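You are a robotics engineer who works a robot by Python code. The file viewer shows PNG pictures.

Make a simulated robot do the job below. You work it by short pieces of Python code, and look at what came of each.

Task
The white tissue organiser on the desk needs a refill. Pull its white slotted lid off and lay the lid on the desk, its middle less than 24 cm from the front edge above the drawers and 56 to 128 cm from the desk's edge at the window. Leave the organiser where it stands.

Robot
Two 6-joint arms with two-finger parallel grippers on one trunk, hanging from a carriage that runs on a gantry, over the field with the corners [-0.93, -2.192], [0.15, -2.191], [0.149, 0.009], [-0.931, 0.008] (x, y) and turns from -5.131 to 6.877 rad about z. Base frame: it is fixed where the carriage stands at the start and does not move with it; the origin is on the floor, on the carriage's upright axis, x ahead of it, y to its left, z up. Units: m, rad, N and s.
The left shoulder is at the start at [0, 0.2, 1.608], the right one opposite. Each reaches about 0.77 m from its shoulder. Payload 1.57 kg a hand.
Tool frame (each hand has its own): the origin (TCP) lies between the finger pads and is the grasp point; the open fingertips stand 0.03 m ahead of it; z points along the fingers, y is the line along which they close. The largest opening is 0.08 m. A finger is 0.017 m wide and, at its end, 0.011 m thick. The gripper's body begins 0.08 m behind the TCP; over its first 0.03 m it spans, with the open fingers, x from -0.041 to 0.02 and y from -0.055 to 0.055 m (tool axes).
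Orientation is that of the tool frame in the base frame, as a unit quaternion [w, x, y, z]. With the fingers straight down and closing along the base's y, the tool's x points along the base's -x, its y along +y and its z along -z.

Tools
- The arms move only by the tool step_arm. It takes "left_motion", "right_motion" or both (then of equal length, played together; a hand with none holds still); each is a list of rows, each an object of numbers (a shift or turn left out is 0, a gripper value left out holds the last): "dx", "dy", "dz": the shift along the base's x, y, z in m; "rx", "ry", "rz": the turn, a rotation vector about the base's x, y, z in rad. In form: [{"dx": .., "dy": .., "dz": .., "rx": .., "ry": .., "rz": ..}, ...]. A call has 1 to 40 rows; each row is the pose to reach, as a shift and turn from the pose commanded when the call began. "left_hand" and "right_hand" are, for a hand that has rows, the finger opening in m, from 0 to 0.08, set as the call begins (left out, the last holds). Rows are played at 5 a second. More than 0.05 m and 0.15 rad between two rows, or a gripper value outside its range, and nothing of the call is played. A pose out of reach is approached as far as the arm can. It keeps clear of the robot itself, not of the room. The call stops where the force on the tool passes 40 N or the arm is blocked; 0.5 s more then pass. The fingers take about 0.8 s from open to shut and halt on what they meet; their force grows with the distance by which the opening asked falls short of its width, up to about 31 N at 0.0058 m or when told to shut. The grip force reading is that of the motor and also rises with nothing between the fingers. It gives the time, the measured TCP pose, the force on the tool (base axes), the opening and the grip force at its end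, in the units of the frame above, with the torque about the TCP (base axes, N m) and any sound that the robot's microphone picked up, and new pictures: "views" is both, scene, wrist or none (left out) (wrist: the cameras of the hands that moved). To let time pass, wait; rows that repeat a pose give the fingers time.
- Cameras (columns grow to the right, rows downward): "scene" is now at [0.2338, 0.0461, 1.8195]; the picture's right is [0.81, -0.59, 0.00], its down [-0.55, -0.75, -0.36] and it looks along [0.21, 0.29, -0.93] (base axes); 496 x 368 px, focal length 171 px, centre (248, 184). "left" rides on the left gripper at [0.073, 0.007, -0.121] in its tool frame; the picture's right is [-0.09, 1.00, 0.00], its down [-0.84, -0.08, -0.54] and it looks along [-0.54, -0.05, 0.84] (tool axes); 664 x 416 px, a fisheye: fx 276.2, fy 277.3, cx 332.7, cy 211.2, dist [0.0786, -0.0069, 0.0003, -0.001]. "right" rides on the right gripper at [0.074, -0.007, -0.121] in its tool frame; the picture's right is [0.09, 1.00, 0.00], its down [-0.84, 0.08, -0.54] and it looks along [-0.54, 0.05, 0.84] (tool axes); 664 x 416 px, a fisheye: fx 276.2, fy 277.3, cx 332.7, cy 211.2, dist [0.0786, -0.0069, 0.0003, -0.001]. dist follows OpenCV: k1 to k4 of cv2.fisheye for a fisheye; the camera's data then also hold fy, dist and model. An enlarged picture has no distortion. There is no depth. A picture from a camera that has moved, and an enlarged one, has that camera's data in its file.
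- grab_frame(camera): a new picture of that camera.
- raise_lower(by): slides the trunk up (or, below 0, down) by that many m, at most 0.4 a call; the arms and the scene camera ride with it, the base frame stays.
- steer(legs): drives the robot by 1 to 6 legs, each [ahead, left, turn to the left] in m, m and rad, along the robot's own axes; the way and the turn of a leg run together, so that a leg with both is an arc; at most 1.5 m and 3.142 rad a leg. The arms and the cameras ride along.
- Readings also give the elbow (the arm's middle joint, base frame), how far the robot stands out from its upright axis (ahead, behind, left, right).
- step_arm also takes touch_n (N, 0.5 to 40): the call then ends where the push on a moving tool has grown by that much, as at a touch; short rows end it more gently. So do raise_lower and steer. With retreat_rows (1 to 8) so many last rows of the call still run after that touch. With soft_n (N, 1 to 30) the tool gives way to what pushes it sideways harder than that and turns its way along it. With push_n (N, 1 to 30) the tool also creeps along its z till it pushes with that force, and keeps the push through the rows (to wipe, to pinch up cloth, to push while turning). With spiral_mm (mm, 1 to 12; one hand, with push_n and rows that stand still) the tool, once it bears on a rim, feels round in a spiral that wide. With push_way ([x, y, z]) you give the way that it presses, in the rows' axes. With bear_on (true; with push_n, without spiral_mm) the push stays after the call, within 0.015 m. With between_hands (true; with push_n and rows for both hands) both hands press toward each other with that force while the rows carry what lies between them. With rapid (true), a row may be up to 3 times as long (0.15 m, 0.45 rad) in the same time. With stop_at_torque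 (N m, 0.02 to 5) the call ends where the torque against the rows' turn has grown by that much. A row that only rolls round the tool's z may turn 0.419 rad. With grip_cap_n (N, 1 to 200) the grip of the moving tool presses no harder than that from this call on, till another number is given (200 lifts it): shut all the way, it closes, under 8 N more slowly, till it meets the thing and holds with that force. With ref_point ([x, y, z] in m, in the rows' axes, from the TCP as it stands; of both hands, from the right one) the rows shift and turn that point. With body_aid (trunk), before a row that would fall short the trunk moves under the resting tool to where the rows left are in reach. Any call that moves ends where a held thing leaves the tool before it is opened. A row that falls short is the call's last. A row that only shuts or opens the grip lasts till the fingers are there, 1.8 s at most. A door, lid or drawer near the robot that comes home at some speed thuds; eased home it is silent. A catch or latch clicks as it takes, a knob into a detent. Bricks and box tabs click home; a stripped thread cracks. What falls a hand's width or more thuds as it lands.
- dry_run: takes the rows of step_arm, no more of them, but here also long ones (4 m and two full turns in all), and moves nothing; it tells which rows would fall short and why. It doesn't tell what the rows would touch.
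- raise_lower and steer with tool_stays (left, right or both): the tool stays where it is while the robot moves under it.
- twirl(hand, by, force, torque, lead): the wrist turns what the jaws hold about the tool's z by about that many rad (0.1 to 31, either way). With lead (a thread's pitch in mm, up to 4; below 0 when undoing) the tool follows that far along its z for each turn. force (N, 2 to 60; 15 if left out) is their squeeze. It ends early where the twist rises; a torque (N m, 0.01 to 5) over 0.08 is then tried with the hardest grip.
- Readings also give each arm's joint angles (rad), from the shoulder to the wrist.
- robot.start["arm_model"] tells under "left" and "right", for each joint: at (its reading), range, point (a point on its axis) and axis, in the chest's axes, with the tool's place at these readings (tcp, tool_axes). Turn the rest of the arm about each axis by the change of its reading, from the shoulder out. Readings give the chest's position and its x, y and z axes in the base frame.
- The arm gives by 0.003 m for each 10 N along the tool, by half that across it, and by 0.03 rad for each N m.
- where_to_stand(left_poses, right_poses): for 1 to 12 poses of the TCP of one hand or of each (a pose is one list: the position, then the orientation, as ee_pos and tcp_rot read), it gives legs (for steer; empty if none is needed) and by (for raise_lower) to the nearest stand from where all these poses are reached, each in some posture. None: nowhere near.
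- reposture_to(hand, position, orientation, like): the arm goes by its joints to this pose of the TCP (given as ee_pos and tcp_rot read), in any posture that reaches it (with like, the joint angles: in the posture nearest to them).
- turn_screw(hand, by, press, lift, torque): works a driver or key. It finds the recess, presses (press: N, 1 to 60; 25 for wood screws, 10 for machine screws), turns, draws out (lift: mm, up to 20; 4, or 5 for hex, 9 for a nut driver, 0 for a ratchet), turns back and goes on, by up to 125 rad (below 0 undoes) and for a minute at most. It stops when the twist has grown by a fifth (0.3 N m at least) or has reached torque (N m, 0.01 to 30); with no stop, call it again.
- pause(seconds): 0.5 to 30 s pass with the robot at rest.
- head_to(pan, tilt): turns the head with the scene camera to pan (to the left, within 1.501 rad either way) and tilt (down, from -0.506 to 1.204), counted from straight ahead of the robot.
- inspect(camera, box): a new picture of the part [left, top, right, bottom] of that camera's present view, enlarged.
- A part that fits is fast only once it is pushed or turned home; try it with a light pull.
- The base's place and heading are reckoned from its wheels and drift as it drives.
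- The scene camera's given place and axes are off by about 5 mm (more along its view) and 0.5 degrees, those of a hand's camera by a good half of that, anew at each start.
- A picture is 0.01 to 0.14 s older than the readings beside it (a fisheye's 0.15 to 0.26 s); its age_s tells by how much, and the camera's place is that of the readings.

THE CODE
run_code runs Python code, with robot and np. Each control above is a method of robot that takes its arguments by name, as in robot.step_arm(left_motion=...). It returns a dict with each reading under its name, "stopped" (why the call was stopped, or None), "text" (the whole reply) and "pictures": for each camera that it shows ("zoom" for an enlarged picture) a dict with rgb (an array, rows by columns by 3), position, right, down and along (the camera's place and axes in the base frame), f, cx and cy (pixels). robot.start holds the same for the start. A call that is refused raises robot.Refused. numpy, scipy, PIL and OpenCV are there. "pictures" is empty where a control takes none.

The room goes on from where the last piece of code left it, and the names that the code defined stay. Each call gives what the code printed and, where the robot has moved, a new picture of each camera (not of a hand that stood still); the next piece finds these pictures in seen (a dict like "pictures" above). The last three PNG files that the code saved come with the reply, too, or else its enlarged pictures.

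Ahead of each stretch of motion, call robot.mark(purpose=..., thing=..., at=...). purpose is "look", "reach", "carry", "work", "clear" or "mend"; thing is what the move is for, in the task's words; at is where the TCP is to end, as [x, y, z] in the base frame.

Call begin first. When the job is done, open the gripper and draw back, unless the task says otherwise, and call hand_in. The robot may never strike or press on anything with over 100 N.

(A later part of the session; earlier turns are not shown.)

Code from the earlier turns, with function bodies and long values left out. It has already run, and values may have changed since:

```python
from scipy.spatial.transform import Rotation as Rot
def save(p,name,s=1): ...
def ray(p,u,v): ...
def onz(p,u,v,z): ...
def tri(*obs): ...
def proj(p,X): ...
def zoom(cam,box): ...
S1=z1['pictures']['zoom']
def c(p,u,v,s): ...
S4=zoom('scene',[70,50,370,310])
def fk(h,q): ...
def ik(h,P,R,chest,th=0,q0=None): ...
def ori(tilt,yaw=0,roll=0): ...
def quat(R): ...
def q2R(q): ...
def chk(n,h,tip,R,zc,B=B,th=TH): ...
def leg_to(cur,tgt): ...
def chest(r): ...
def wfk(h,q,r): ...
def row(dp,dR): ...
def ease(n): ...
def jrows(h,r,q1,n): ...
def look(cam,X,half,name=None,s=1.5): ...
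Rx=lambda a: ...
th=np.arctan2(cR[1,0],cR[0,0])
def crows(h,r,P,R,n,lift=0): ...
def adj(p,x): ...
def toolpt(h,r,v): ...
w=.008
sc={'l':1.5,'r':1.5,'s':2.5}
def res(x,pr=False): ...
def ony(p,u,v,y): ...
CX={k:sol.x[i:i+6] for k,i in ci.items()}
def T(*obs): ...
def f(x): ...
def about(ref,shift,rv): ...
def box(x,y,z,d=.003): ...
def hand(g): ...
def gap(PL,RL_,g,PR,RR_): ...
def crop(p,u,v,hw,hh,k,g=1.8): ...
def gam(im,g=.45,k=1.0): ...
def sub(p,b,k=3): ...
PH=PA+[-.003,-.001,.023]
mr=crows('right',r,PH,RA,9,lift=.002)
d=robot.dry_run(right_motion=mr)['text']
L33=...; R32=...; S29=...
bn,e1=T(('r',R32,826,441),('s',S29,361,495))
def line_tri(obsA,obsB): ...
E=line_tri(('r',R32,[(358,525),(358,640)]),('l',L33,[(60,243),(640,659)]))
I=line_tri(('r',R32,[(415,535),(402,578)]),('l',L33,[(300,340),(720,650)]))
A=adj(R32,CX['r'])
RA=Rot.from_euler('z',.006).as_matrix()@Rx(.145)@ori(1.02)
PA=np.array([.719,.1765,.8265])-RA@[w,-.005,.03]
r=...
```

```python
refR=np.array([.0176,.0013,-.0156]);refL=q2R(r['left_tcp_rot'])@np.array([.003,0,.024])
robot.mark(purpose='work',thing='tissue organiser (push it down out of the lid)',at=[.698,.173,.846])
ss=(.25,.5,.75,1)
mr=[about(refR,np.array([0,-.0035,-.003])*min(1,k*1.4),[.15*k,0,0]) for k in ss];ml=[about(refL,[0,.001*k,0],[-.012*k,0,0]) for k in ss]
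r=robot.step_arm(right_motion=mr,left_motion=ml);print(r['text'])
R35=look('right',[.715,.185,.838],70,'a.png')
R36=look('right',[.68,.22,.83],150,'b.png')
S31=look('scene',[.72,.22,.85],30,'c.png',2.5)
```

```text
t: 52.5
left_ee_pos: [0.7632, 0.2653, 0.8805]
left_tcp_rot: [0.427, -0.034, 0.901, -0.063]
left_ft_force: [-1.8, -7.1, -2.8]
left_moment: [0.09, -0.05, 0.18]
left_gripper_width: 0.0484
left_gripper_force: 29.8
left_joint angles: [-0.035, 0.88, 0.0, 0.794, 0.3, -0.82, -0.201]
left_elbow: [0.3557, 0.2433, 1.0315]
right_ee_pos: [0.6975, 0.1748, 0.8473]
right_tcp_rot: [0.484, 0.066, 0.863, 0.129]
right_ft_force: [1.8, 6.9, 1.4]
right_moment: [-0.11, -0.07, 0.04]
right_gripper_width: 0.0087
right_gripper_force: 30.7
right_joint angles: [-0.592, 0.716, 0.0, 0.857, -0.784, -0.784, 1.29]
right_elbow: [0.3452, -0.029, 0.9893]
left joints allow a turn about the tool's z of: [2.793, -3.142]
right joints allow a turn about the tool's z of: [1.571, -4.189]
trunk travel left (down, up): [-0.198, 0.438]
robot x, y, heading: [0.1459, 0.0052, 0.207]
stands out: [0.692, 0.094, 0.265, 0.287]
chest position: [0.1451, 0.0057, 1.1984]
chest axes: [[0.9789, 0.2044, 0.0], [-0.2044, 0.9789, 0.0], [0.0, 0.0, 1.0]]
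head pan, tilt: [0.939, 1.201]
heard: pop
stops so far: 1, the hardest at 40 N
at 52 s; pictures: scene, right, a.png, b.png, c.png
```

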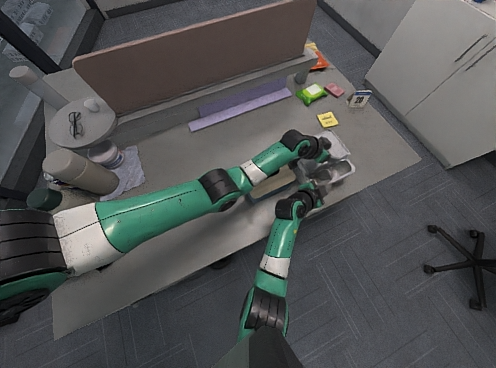

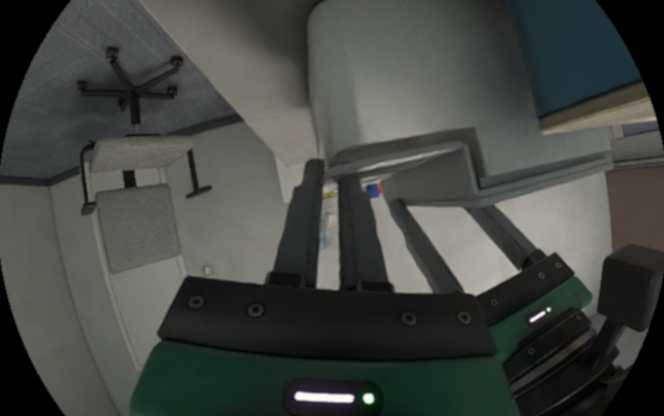

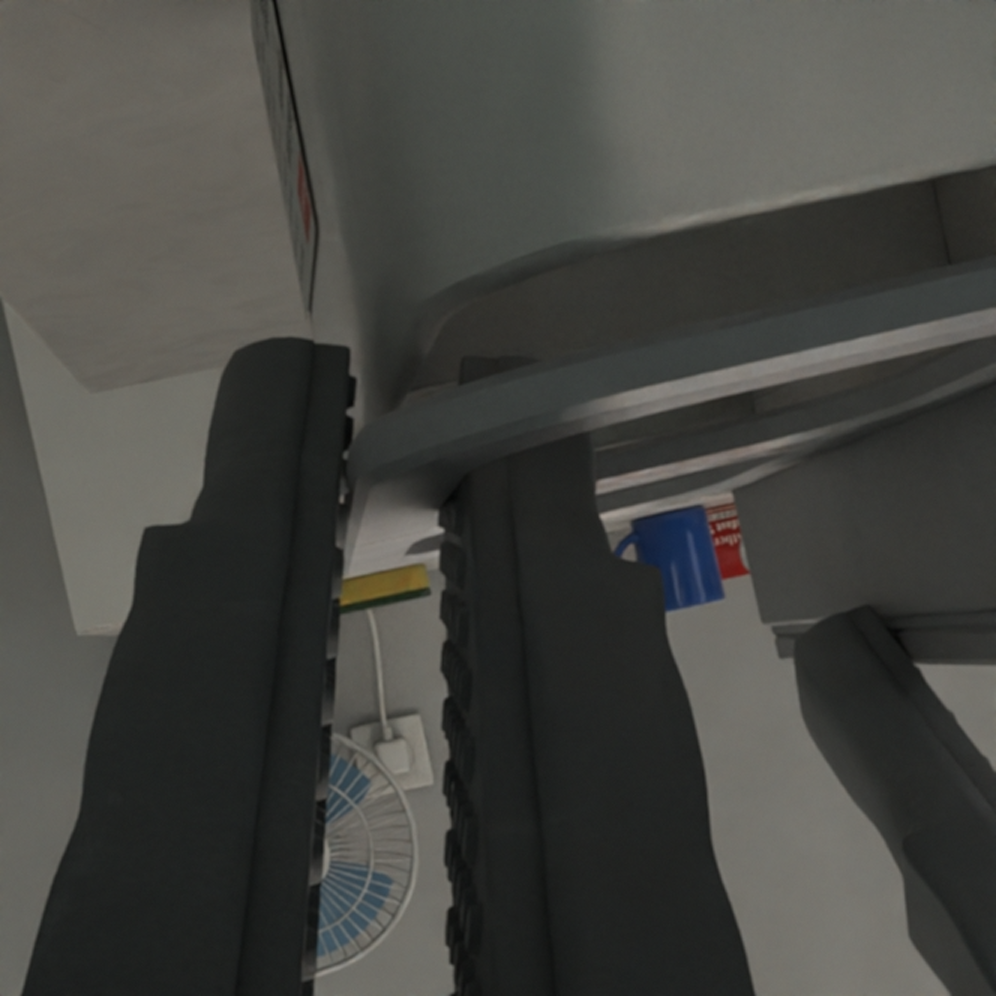

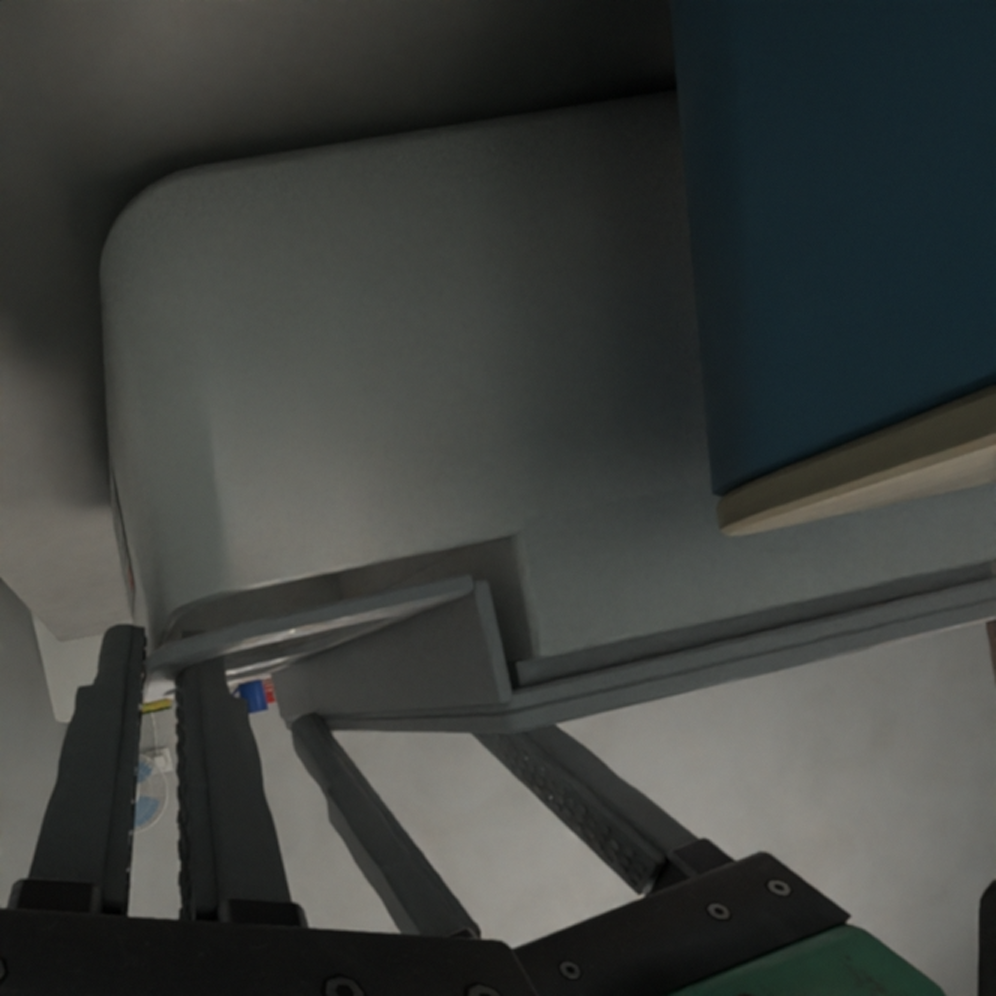

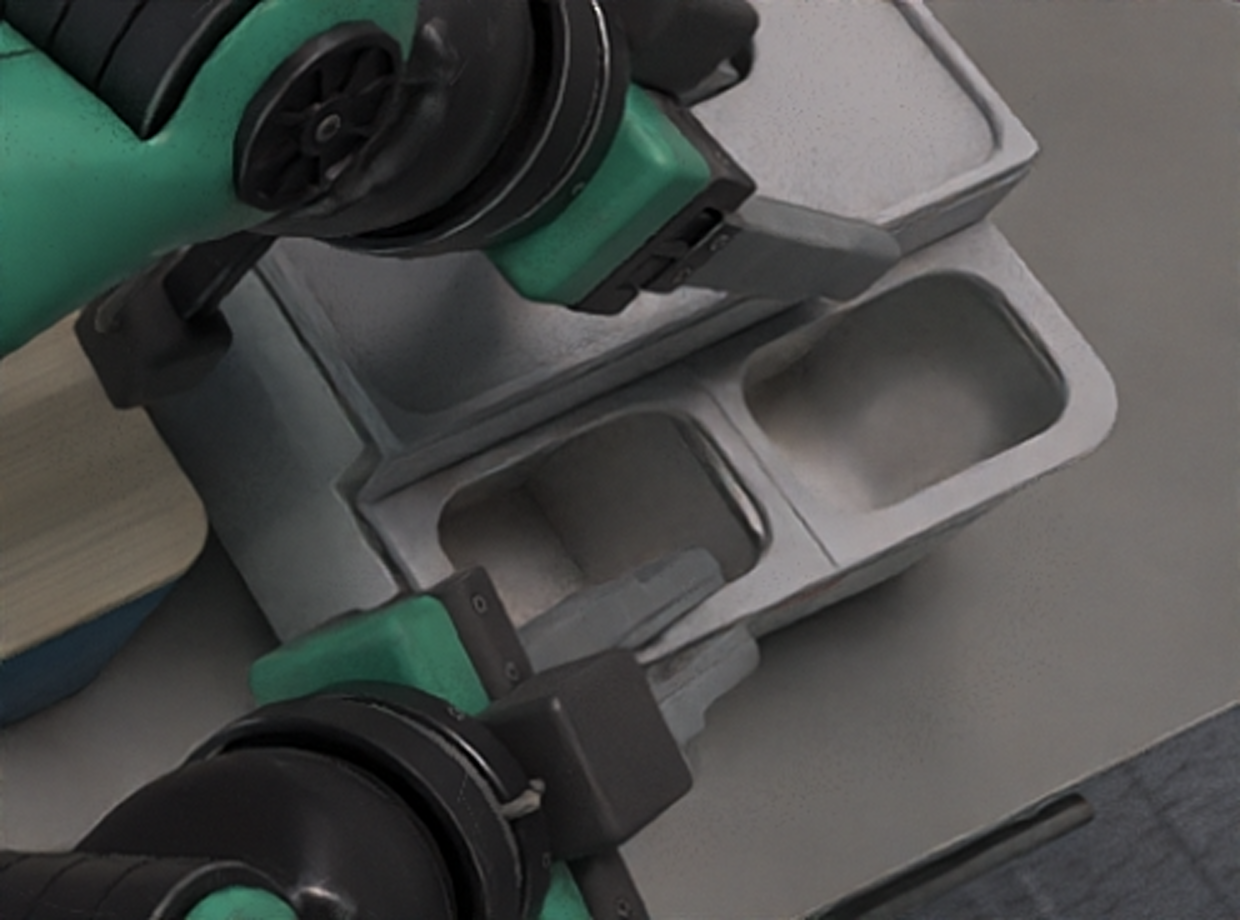

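```python
mr=[row([a,b,z],Rot.from_rotvec([-.05*k,0,.2*k]).as_matrix()) for a,b,z,k in [(0,.002,.001,0),(0,.002,.002,0),(-.002,.002,.010,0),(-.005,0,.021,0),(-.008,-.012,.026,.12),(-.011,-.036,.028,.35),(-.014,-.064,.028,.6),(-.017,-.09,.028,.8),(-.019,-.11,.028,.94),(-.02,-.12,.028,1)]]
ml=[dict(dy=y,dz=z) for y,z in [(0,0),(0,0),(0,0),(0,0),(0,0),(.001,.002),(.002,.008),(.002,.016),(.002,.024),(.002,.029)]]
d=robot.dry_run(left_motion=ml,right_motion=mr)['text'];print(d)
if 'every row' in d:
    robot.mark(purpose='carry',thing='white slotted lid (lift it clear, right hand lets go)',at=[.764,.268,.91])
    r=robot.step_arm(left_motion=ml,right_motion=mr,right_hand=.03);print(r['text'])
    R37=look('right',[.74,.26,.845],110,'a.png')
    L34=zoom('left',[60,0,660,260]);save(L34,'b.png',1.5)
    S32=look('scene',[.74,.26,.86],40,'c.png',2.5)
```

```text
every row is in reach
t: 55.1
left_ee_pos: [0.7631, 0.2683, 0.91]
left_tcp_rot: [0.428, -0.033, 0.901, -0.064]
left_ft_force: [-0.1, -0.1, -0.6]
left_moment: [0.0, -0.01, 0.0]
left_gripper_width: 0.0484
left_gripper_force: 30.0
left_joint angles: [-0.024, 0.888, 0.0, 0.897, 0.286, -0.932, -0.175]
left_elbow: [0.3583, 0.2464, 1.0359]
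right_ee_pos: [0.6784, 0.0525, 0.8725]
right_tcp_rot: [0.471, -0.028, 0.868, 0.158]
right_ft_force: [0.3, -0.6, 0.0]
right_moment: [0.0, -0.01, 0.0]
right_gripper_width: 0.0303
right_gripper_force: 0.1
right_joint angles: [-0.305, 0.323, 0.0, 1.662, -0.164, -0.956, 0.464]
right_elbow: [0.2998, -0.1255, 0.9204]
left joints allow a turn about the tool's z of: [2.793, -3.142]
right joints allow a turn about the tool's z of: [2.443, -3.316]
trunk travel left (down, up): [-0.198, 0.438]
robot x, y, heading: [0.1459, 0.0052, 0.207]
stands out: [0.694, 0.094, 0.264, 0.279]
chest position: [0.145, 0.0057, 1.1984]
chest axes: [[0.9789, 0.2044, -0.0001], [-0.2044, 0.9789, 0.0], [0.0001, 0.0, 1.0]]
head pan, tilt: [0.939, 1.201]
stops so far: 1, the hardest at 40 N
at 55 s; pictures: scene, right, left, a.png, b.png, c.png
```

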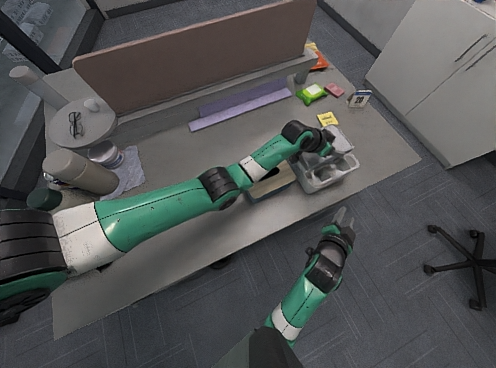

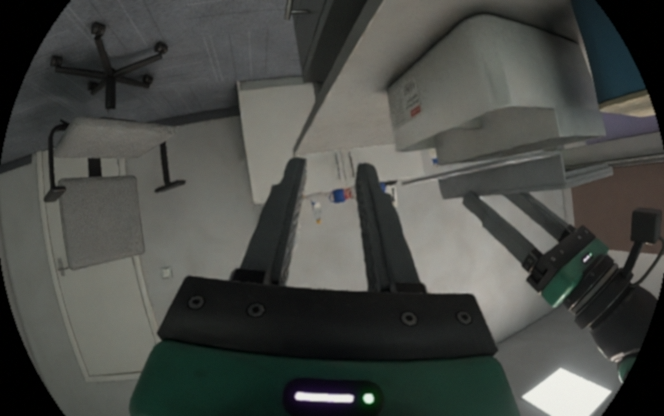

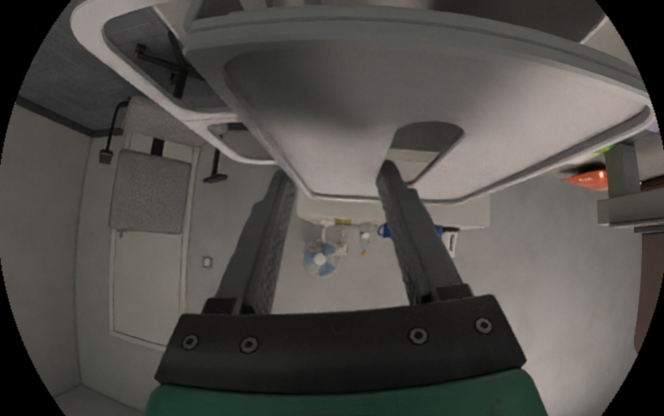

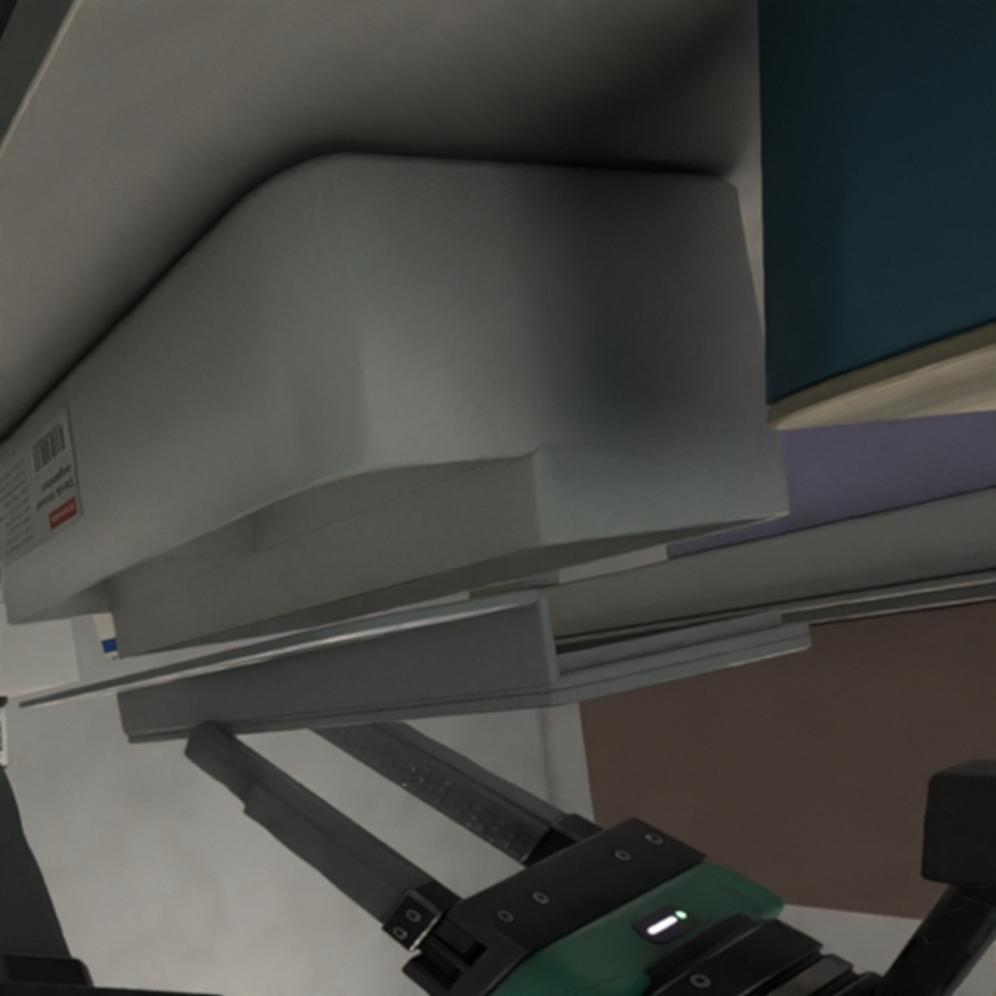

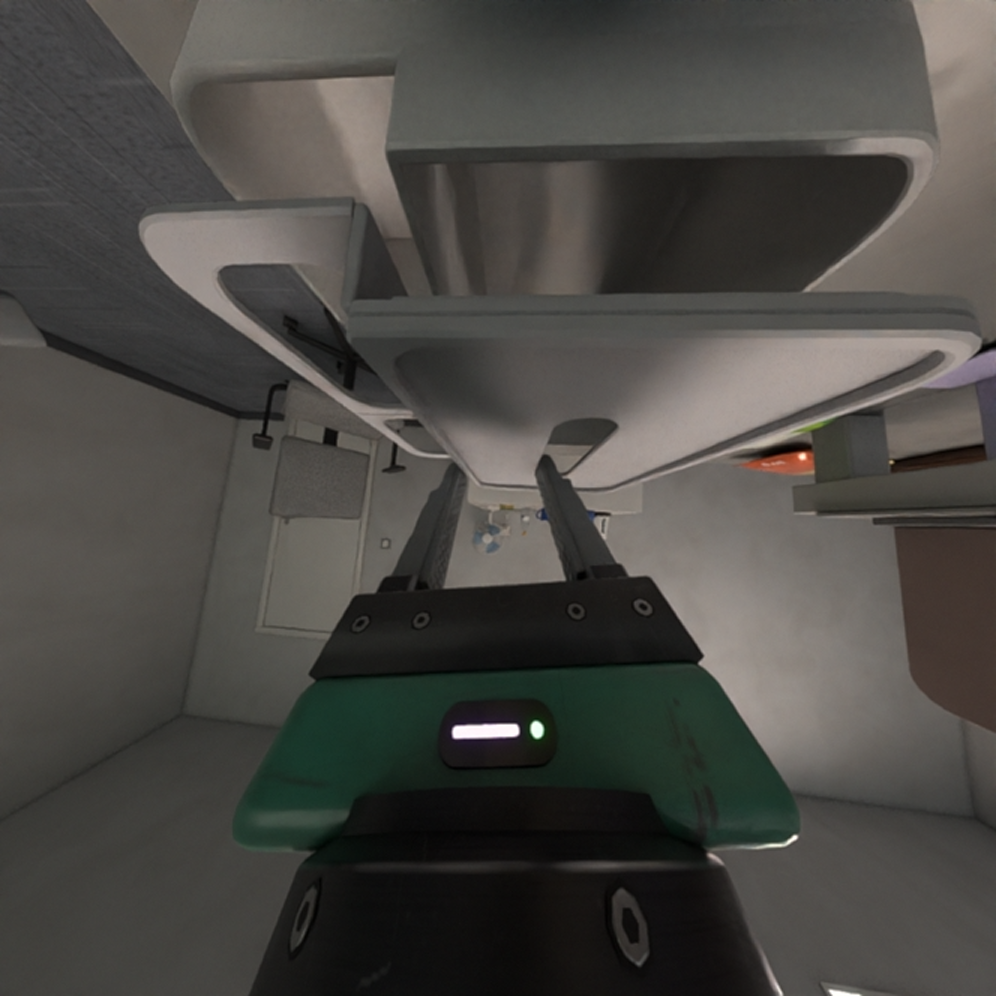

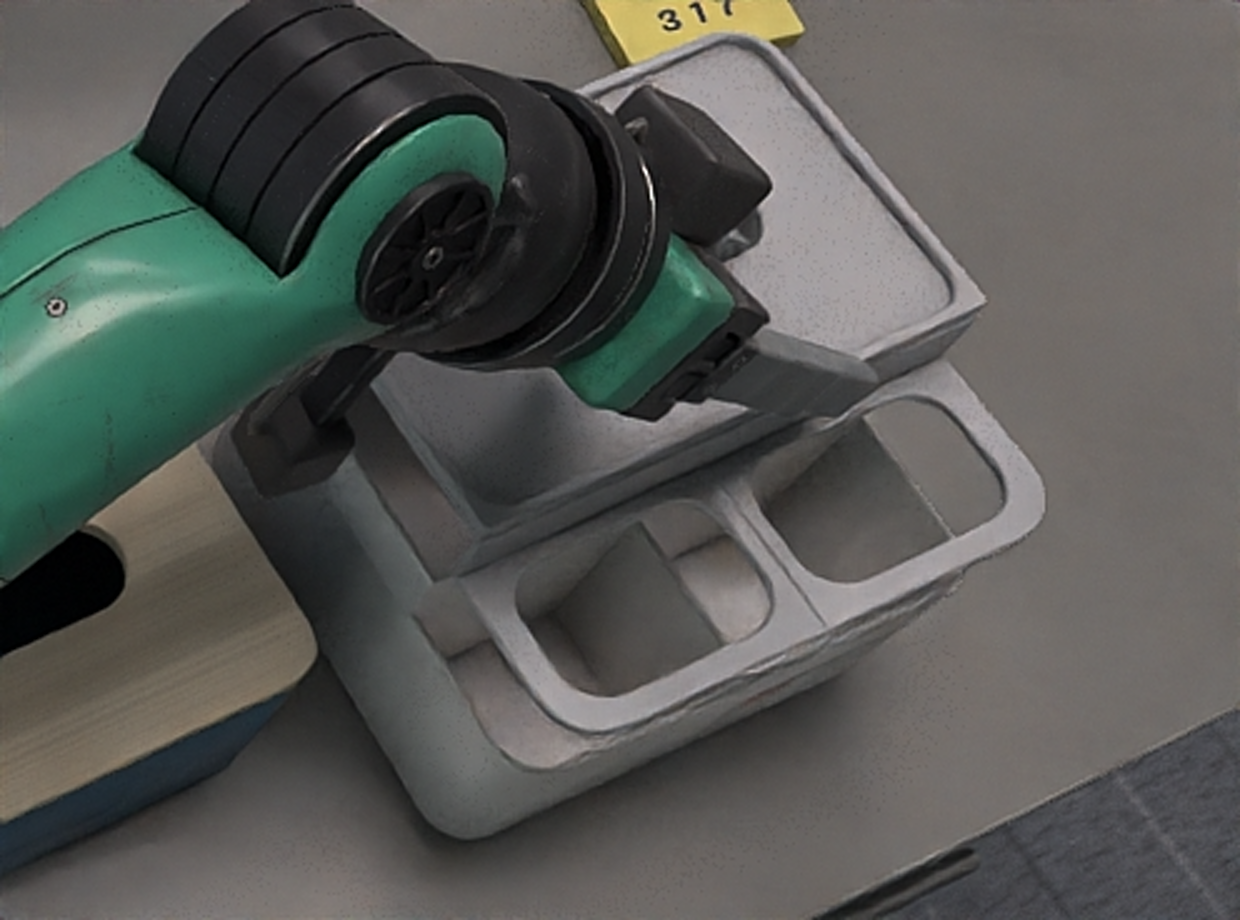

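```python
A=adj(S4,CX['s']);print([onz(*c(A,u,v,2.5),.75) for u,v in [(1086,371),(417,888),(147,319)]])
A=adj(S1,CX['s']);print('wood',[onz(A,u,v,.823) for u,v in [(44,250),(70,288),(110,331)]])
fn,_=T(('r',R37,553,706),('s',S32,486,528));ff,_=T(('r',R37,131,743),('s',S32,987,300));print(fn,ff)
A=adj(R37,CX['r'])
def onx(p,u,v,x):
    o,d=ray(p,u,v); return o+d*(x-o[0])/d[0]
print('deck bottom',onx(*c(A,541,589,1.5),fn[0]),'plug front',onx(*c(A,560,654,1.5),fn[0]+.004),'plug back',onx(*c(A,772,611,1.5),fn[0]+.004),'rim back',onx(*c(A,800,649,1.5),fn[0]))
S33=look('scene',[-.2,.2,.75],50,'a.png',2.5)
PLc=np.array(r['left_ee_pos']);RLc=q2R(r['left_tcp_rot'])
for drv in (-.39,-.405):
  for dx,dz,rx in ((-.43-drv,-.035,-.04),(-.43-drv,-.125,-.125)):
    print(drv,dx,dz,*ik('left',PLc+[dx,0,dz],Rx(rx)@RLc,chest(r)[0],th,r['left_joint angles']))
```

```text
[array([1.2068, 0.1161, 0.75  ]), array([-0.282 ,  0.1091,  0.75  ]), array([-0.2844,  1.3714,  0.75  ])]
wood [array([0.4572, 0.3661, 0.823 ]), array([0.4535, 0.3094, 0.823 ]), array([0.4593, 0.2402, 0.823 ])]
[0.6651 0.2432 0.8959] [0.8428 0.2456 0.8976]
deck bottom [0.6651 0.2433 0.865 ] plug front [0.6691 0.2542 0.883 ] plug back [0.6691 0.3474 0.8819] rim back [0.6651 0.3485 0.8946]
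-0.39 -0.03999999999999998 -0.035 [-0.0021  0.693   0.      1.1198  0.3311 -0.9599 -0.1778] 0.004793153153955652
-0.39 -0.03999999999999998 -0.125 [ 0.0244  0.759   0.      0.612   0.6373 -0.6021 -0.485 ] 5.42174165011584e-09
-0.405 -0.024999999999999967 -0.035 [-0.0074  0.7536  0.      1.0195  0.334  -0.9296 -0.1867] 4.7931607465713244e-11
-0.405 -0.024999999999999967 -0.125 [ 0.0158  0.9302  0.      0.251   0.8483 -0.4527 -0.7261] 0.003746914898950163
at 55 s; pictures: a.png
```

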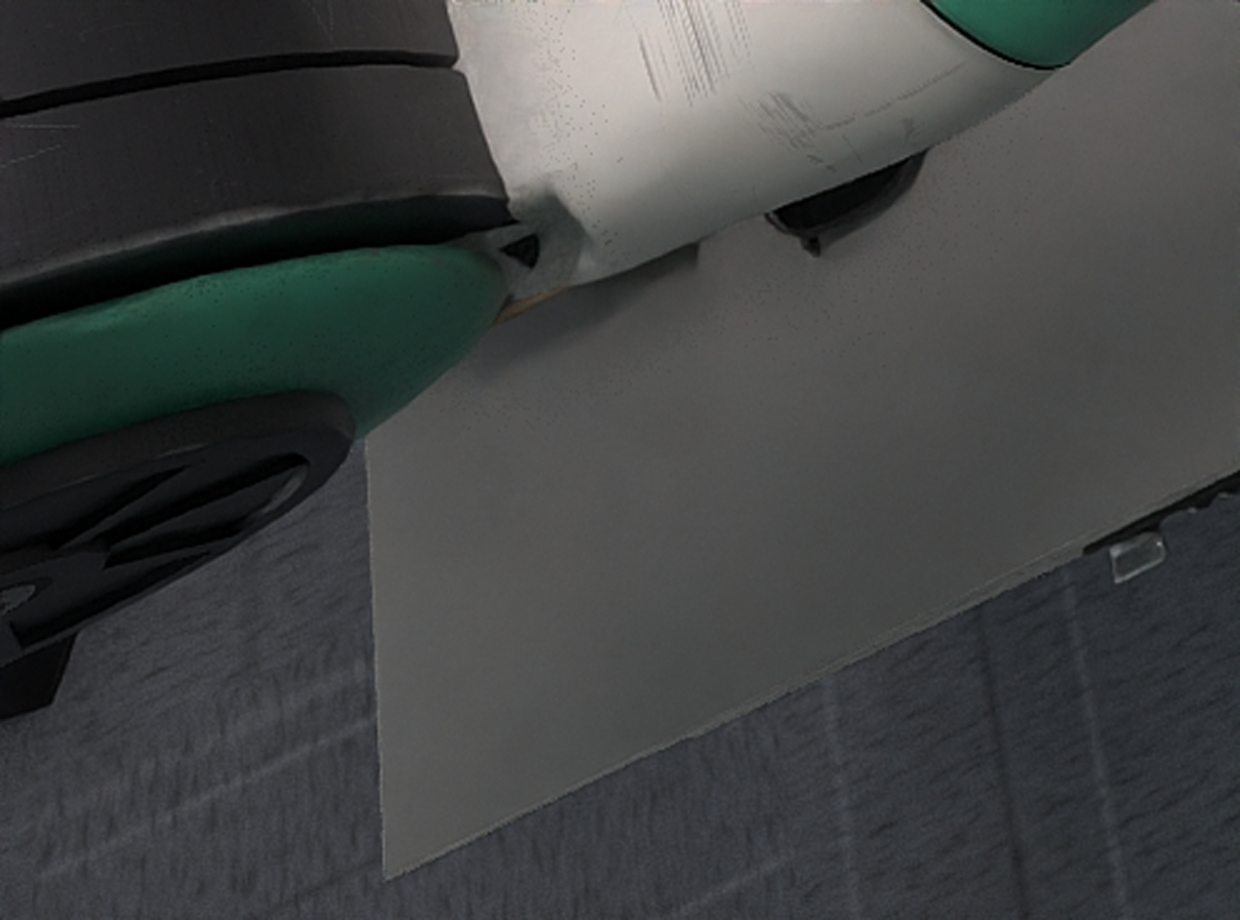

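```python
print('corner',onz(*c(adj(S33,CX['s']),386,879,2.5),.75))
cur=r['robot x, y, heading']
robot.mark(purpose='carry',thing='white slotted lid',at=[.337,.258,.791])
r=robot.steer(legs=[leg_to(cur,[cur[0]-.39,cur[1]-.018,cur[2]])]);print(r['text'])
S34=look('scene',[.40,.26,.80],55,'a.png',2.5)
R38=look('right',[.36,.24,.82],125,'b.png')
```

```text
corner [-0.2824  0.1064  0.75  ]
t: 57.8
left_ee_pos: [0.3754, 0.2545, 0.9107]
left_tcp_rot: [0.428, -0.035, 0.901, -0.063]
left_ft_force: [0.1, 0.3, -1.0]
left_moment: [-0.02, 0.0, -0.01]
left_gripper_width: 0.0484
left_gripper_force: 29.8
left_joint angles: [-0.024, 0.89, 0.0, 0.895, 0.286, -0.93, -0.175]
left_elbow: [-0.0312, 0.2281, 1.0328]
right_ee_pos: [0.2899, 0.0364, 0.8716]
right_tcp_rot: [0.471, -0.03, 0.867, 0.159]
right_ft_force: [-0.3, -0.4, -0.3]
right_moment: [0.01, 0.02, 0.01]
right_gripper_width: 0.0303
right_gripper_force: 0.0
right_joint angles: [-0.307, 0.325, 0.0, 1.662, -0.166, -0.956, 0.466]
right_elbow: [-0.0929, -0.1452, 0.9199]
trunk travel left (down, up): [-0.198, 0.438]
robot x, y, heading: [-0.2403, -0.0114, 0.206]
stands out: [0.694, 0.094, 0.264, 0.279]
chest position: [-0.2429, -0.0125, 1.1986]
chest axes: [[0.9782, 0.2077, -0.0002], [-0.2077, 0.9782, 0.0], [0.0002, 0.0, 1.0]]
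head pan, tilt: [0.939, 1.201]
stops so far: 1, the hardest at 40 N
at 58 s; pictures: scene, right, left, a.png, b.png
```

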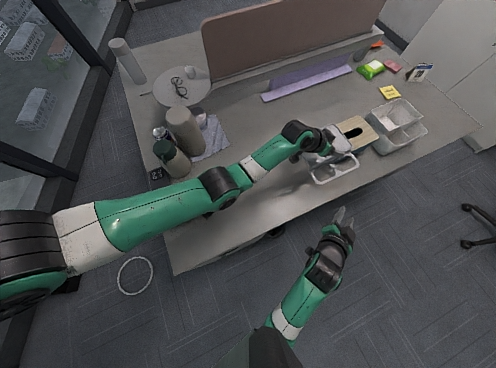

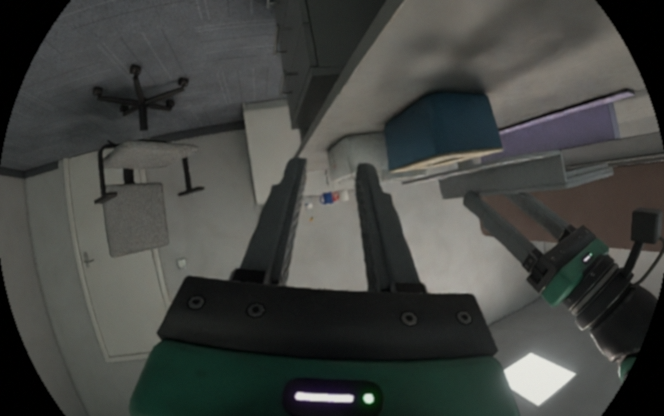

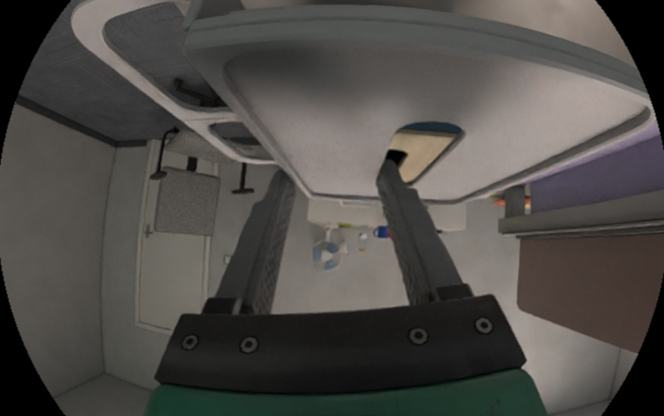

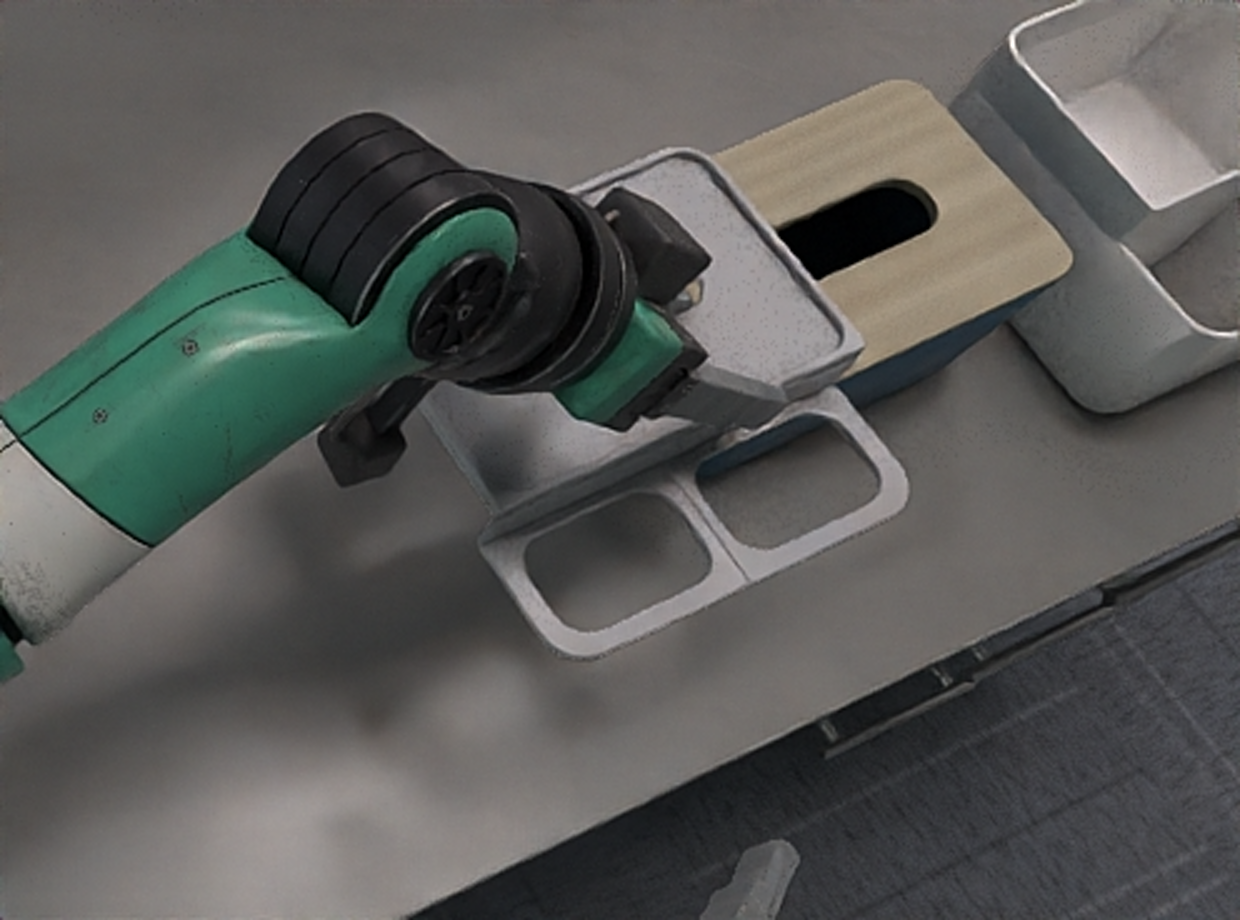

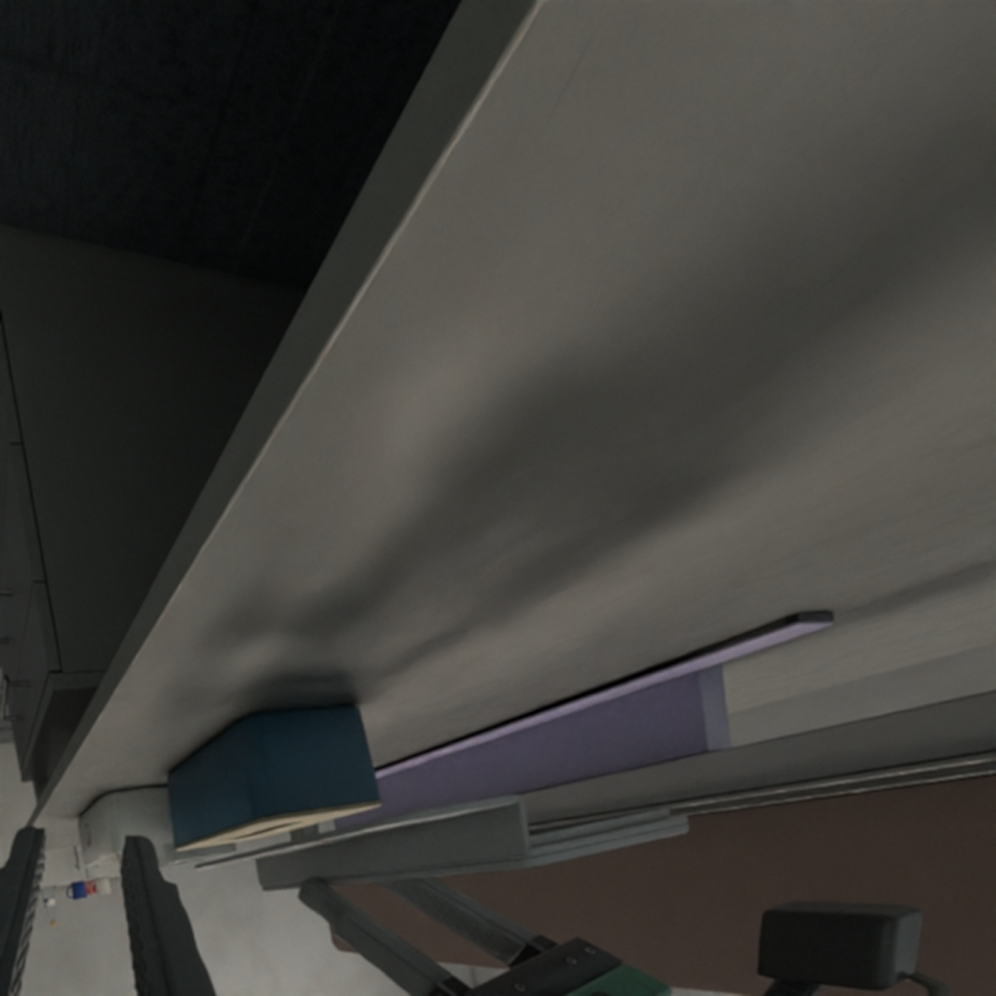

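```python
A=adj(S34,CX['s']);wf=[onz(*c(A,u,v,2.5),.823) for u,v in [(935,98),(1066,245)]];print('wood far end',wf)
A=adj(S32,CX['s']);print('before',[onz(*c(A,u,v,2.5),.823) for u,v in [(200,443),(310,620)]])
ref=np.array([.754,.2435,.8657])-PLc
ml=[about(ref,[a,0,z],np.array([-.13,.008,0])*k) for a,z,k in [(-.003,-.005,.04),(-.011,-.015,.14),(-.021,-.030,.3),(-.030,-.048,.5),(-.036,-.068,.7),(-.038,-.086,.87),(-.038,-.099,.97),(-.038,-.107,1)]]
d=robot.dry_run(left_motion=ml+[about(ref,[-.038,0,-.122],[-.13,.008,0])])['text'];print(d)
if 'every row' in d and abs(wf[1][0]-.632)<.008:
    robot.mark(purpose='carry',thing='white slotted lid',at=[.338,.26,.793])
    r=robot.step_arm(left_motion=ml);print(r['text'])
    if not r['stopped']:
        r=robot.step_arm(left_motion=[dict(dz=-z) for z in (.003,.006,.008,.010,.012,.014)],touch_n=2.5);print(r['text'])
    S35=look('scene',[.36,.26,.78],55,'a.png',2.5)
    R39=look('right',[.31,.25,.77],110,'b.png')
    L35=zoom('left',[60,0,660,200]);save(L35,'c.png',1.5)
```

```text
wood far end [array([0.6461, 0.3594, 0.823 ]), array([0.6474, 0.2589, 0.823 ])]
before [array([0.636 , 0.3319, 0.823 ]), array([0.6367, 0.2597, 0.823 ])]
every row is in reach
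at 58 s; pictures: scene
```

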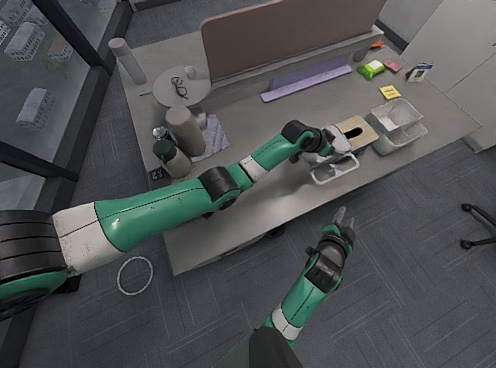

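```python
S36=look('scene',[-.28,.11,.75],20,'a.png',2)
R40=look('right',[.46,.3,.79],70,'b.png')
```

```text
at 58 s; pictures: a.png, b.png
```

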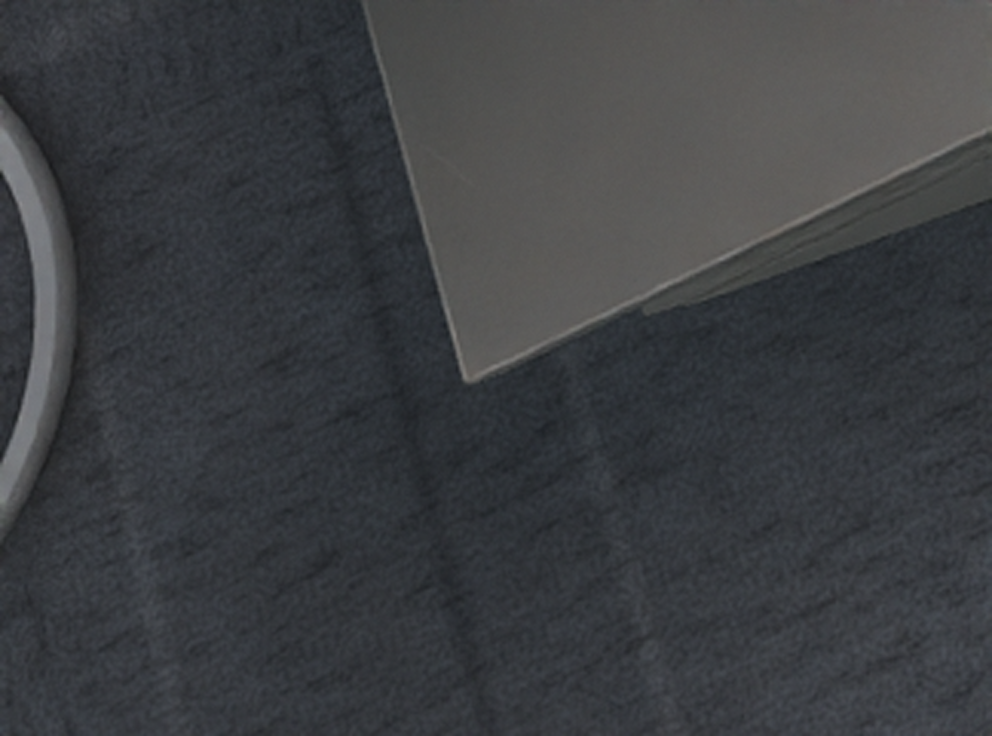

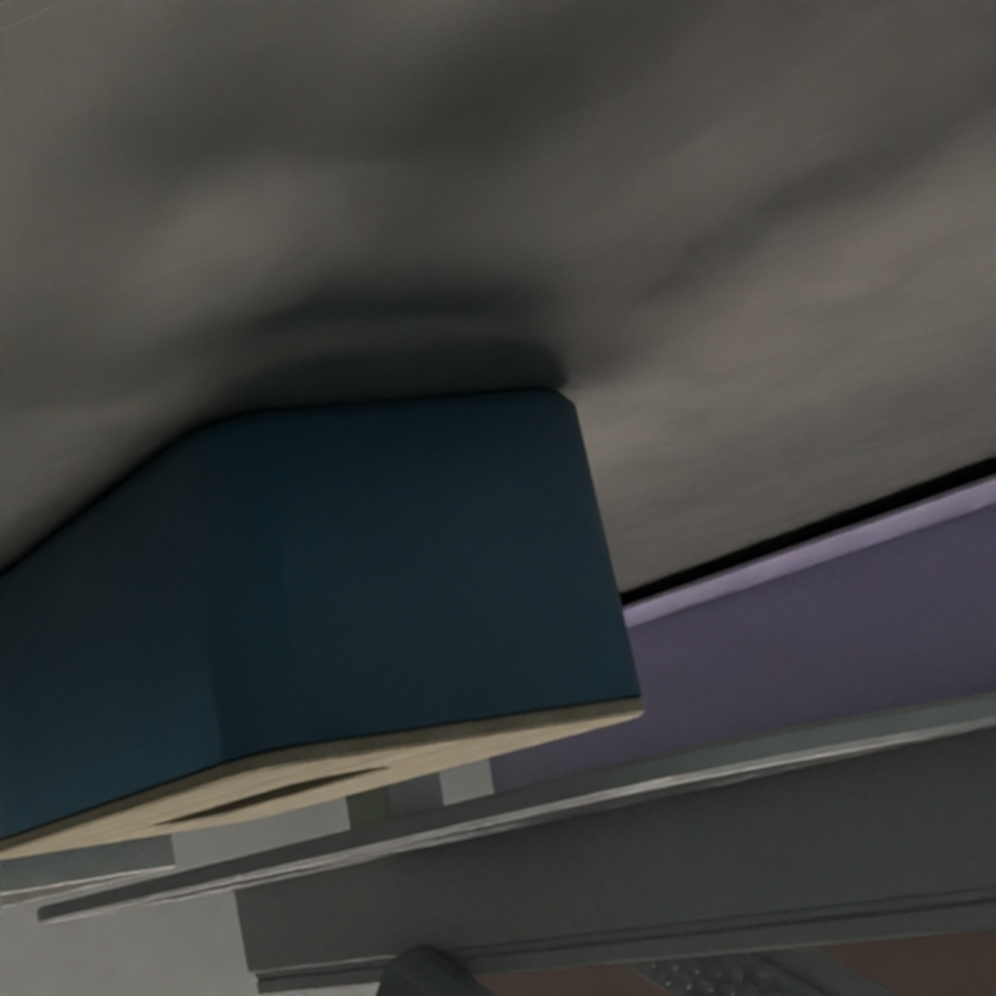

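```python
cor=onz(*c(adj(S36,CX['s']),468,381,2),.75);print('corner',cor)
wb=[onz(*c(adj(R40,CX['r']),u,v,1.5),.75) for u,v in [(290,409),(530,388)]];print('box foot',wb)
print('from window edge',.328-cor[0],'gap to box',min(a[0] for a in wb)-.418)
if .328-cor[0]>.59 and min(a[0] for a in wb)>.44:
    robot.mark(purpose='carry',thing='white slotted lid',at=[.338,.26,.793])
    r=robot.step_arm(left_motion=ml);print(r['text'])
    if not r['stopped']:
        r=robot.step_arm(left_motion=[dict(dz=-z) for z in (.003,.006,.008,.010,.012,.014)],touch_n=2.5);print(r['text'])
    S35=look('scene',[.36,.26,.78],55,'a.png',2.5)
    R39=look('right',[.31,.25,.77],110,'b.png')
    L35=zoom('left',[60,0,660,200]);save(L35,'c.png',1.5)
```

```text
corner [-0.2863  0.1075  0.75  ]
box foot [array([0.4506, 0.2622, 0.75  ]), array([0.4478, 0.3356, 0.75  ])]
from window edge 0.6142636021618109 gap to box 0.029848913152443868
t: 60.1
left_ee_pos: [0.3373, 0.2595, 0.8001]
left_tcp_rot: [0.422, -0.061, 0.896, -0.123]
left_ft_force: [-0.8, 0.4, 0.0]
left_moment: [-0.02, 0.01, 0.0]
left_gripper_width: 0.0484
left_gripper_force: 29.7
left_joint angles: [0.04, 0.764, 0.0, 0.668, 0.604, -0.668, -0.443]
left_elbow: [-0.0588, 0.2424, 1.0031]
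right_ee_pos: [0.2896, 0.0363, 0.8716]
right_tcp_rot: [0.471, -0.03, 0.867, 0.159]
right_ft_force: [0.0, 0.2, -0.7]
right_moment: [-0.03, 0.01, -0.05]
right_gripper_width: 0.0303
right_gripper_force: 0.0
right_joint angles: [-0.307, 0.325, 0.0, 1.662, -0.166, -0.956, 0.466]
right_elbow: [-0.0881, -0.1417, 0.9225]
left joints allow a turn about the tool's z of: [2.443, -3.316]
trunk travel left (down, up): [-0.198, 0.438]
robot x, y, heading: [-0.2407, -0.0114, 0.206]
stands out: [0.657, 0.094, 0.274, 0.279]
chest position: [-0.2431, -0.0126, 1.1986]
chest axes: [[0.9782, 0.2077, -0.0001], [-0.2077, 0.9782, 0.0], [0.0001, 0.0, 1.0]]
head pan, tilt: [0.939, 1.201]
stops so far: 1, the hardest at 40 N
t: 61.8
left_ee_pos: [0.3374, 0.26, 0.7909]
left_tcp_rot: [0.422, -0.062, 0.896, -0.122]
left_ft_force: [0.4, -0.1, 0.7]
left_moment: [-0.05, -0.02, 0.06]
left_gripper_width: 0.0484
left_gripper_force: 30.1
left_joint angles: [0.04, 0.796, 0.0, 0.565, 0.661, -0.611, -0.513]
left_elbow: [-0.0527, 0.2425, 1.0107]
right_ee_pos: [0.2898, 0.0364, 0.8716]
right_tcp_rot: [0.471, -0.03, 0.867, 0.159]
right_ft_force: [-0.1, -1.3, -0.1]
right_moment: [0.01, 0.01, 0.03]
right_gripper_width: 0.0303
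right_gripper_force: 0.1
right_joint angles: [-0.307, 0.325, 0.0, 1.662, -0.166, -0.958, 0.466]
right_elbow: [-0.0881, -0.1417, 0.9225]
left joints allow a turn about the tool's z of: [2.443, -3.491]
trunk travel left (down, up): [-0.198, 0.438]
robot x, y, heading: [-0.2407, -0.0114, 0.206]
stands out: [0.658, 0.094, 0.275, 0.279]
chest position: [-0.243, -0.0125, 1.1986]
chest axes: [[0.9782, 0.2077, 0.0001], [-0.2077, 0.9782, 0.0], [0.0, 0.0, 1.0]]
head pan, tilt: [0.939, 1.201]
stops so far: 1, the hardest at 40 N
stopped in row 6 (left hand): the force on the tool changed by as much as was asked; the commanded pose now lies on the row's line, as far along as the tool got
at 62 s; pictures: scene, left, a.png, b.png, c.png
```

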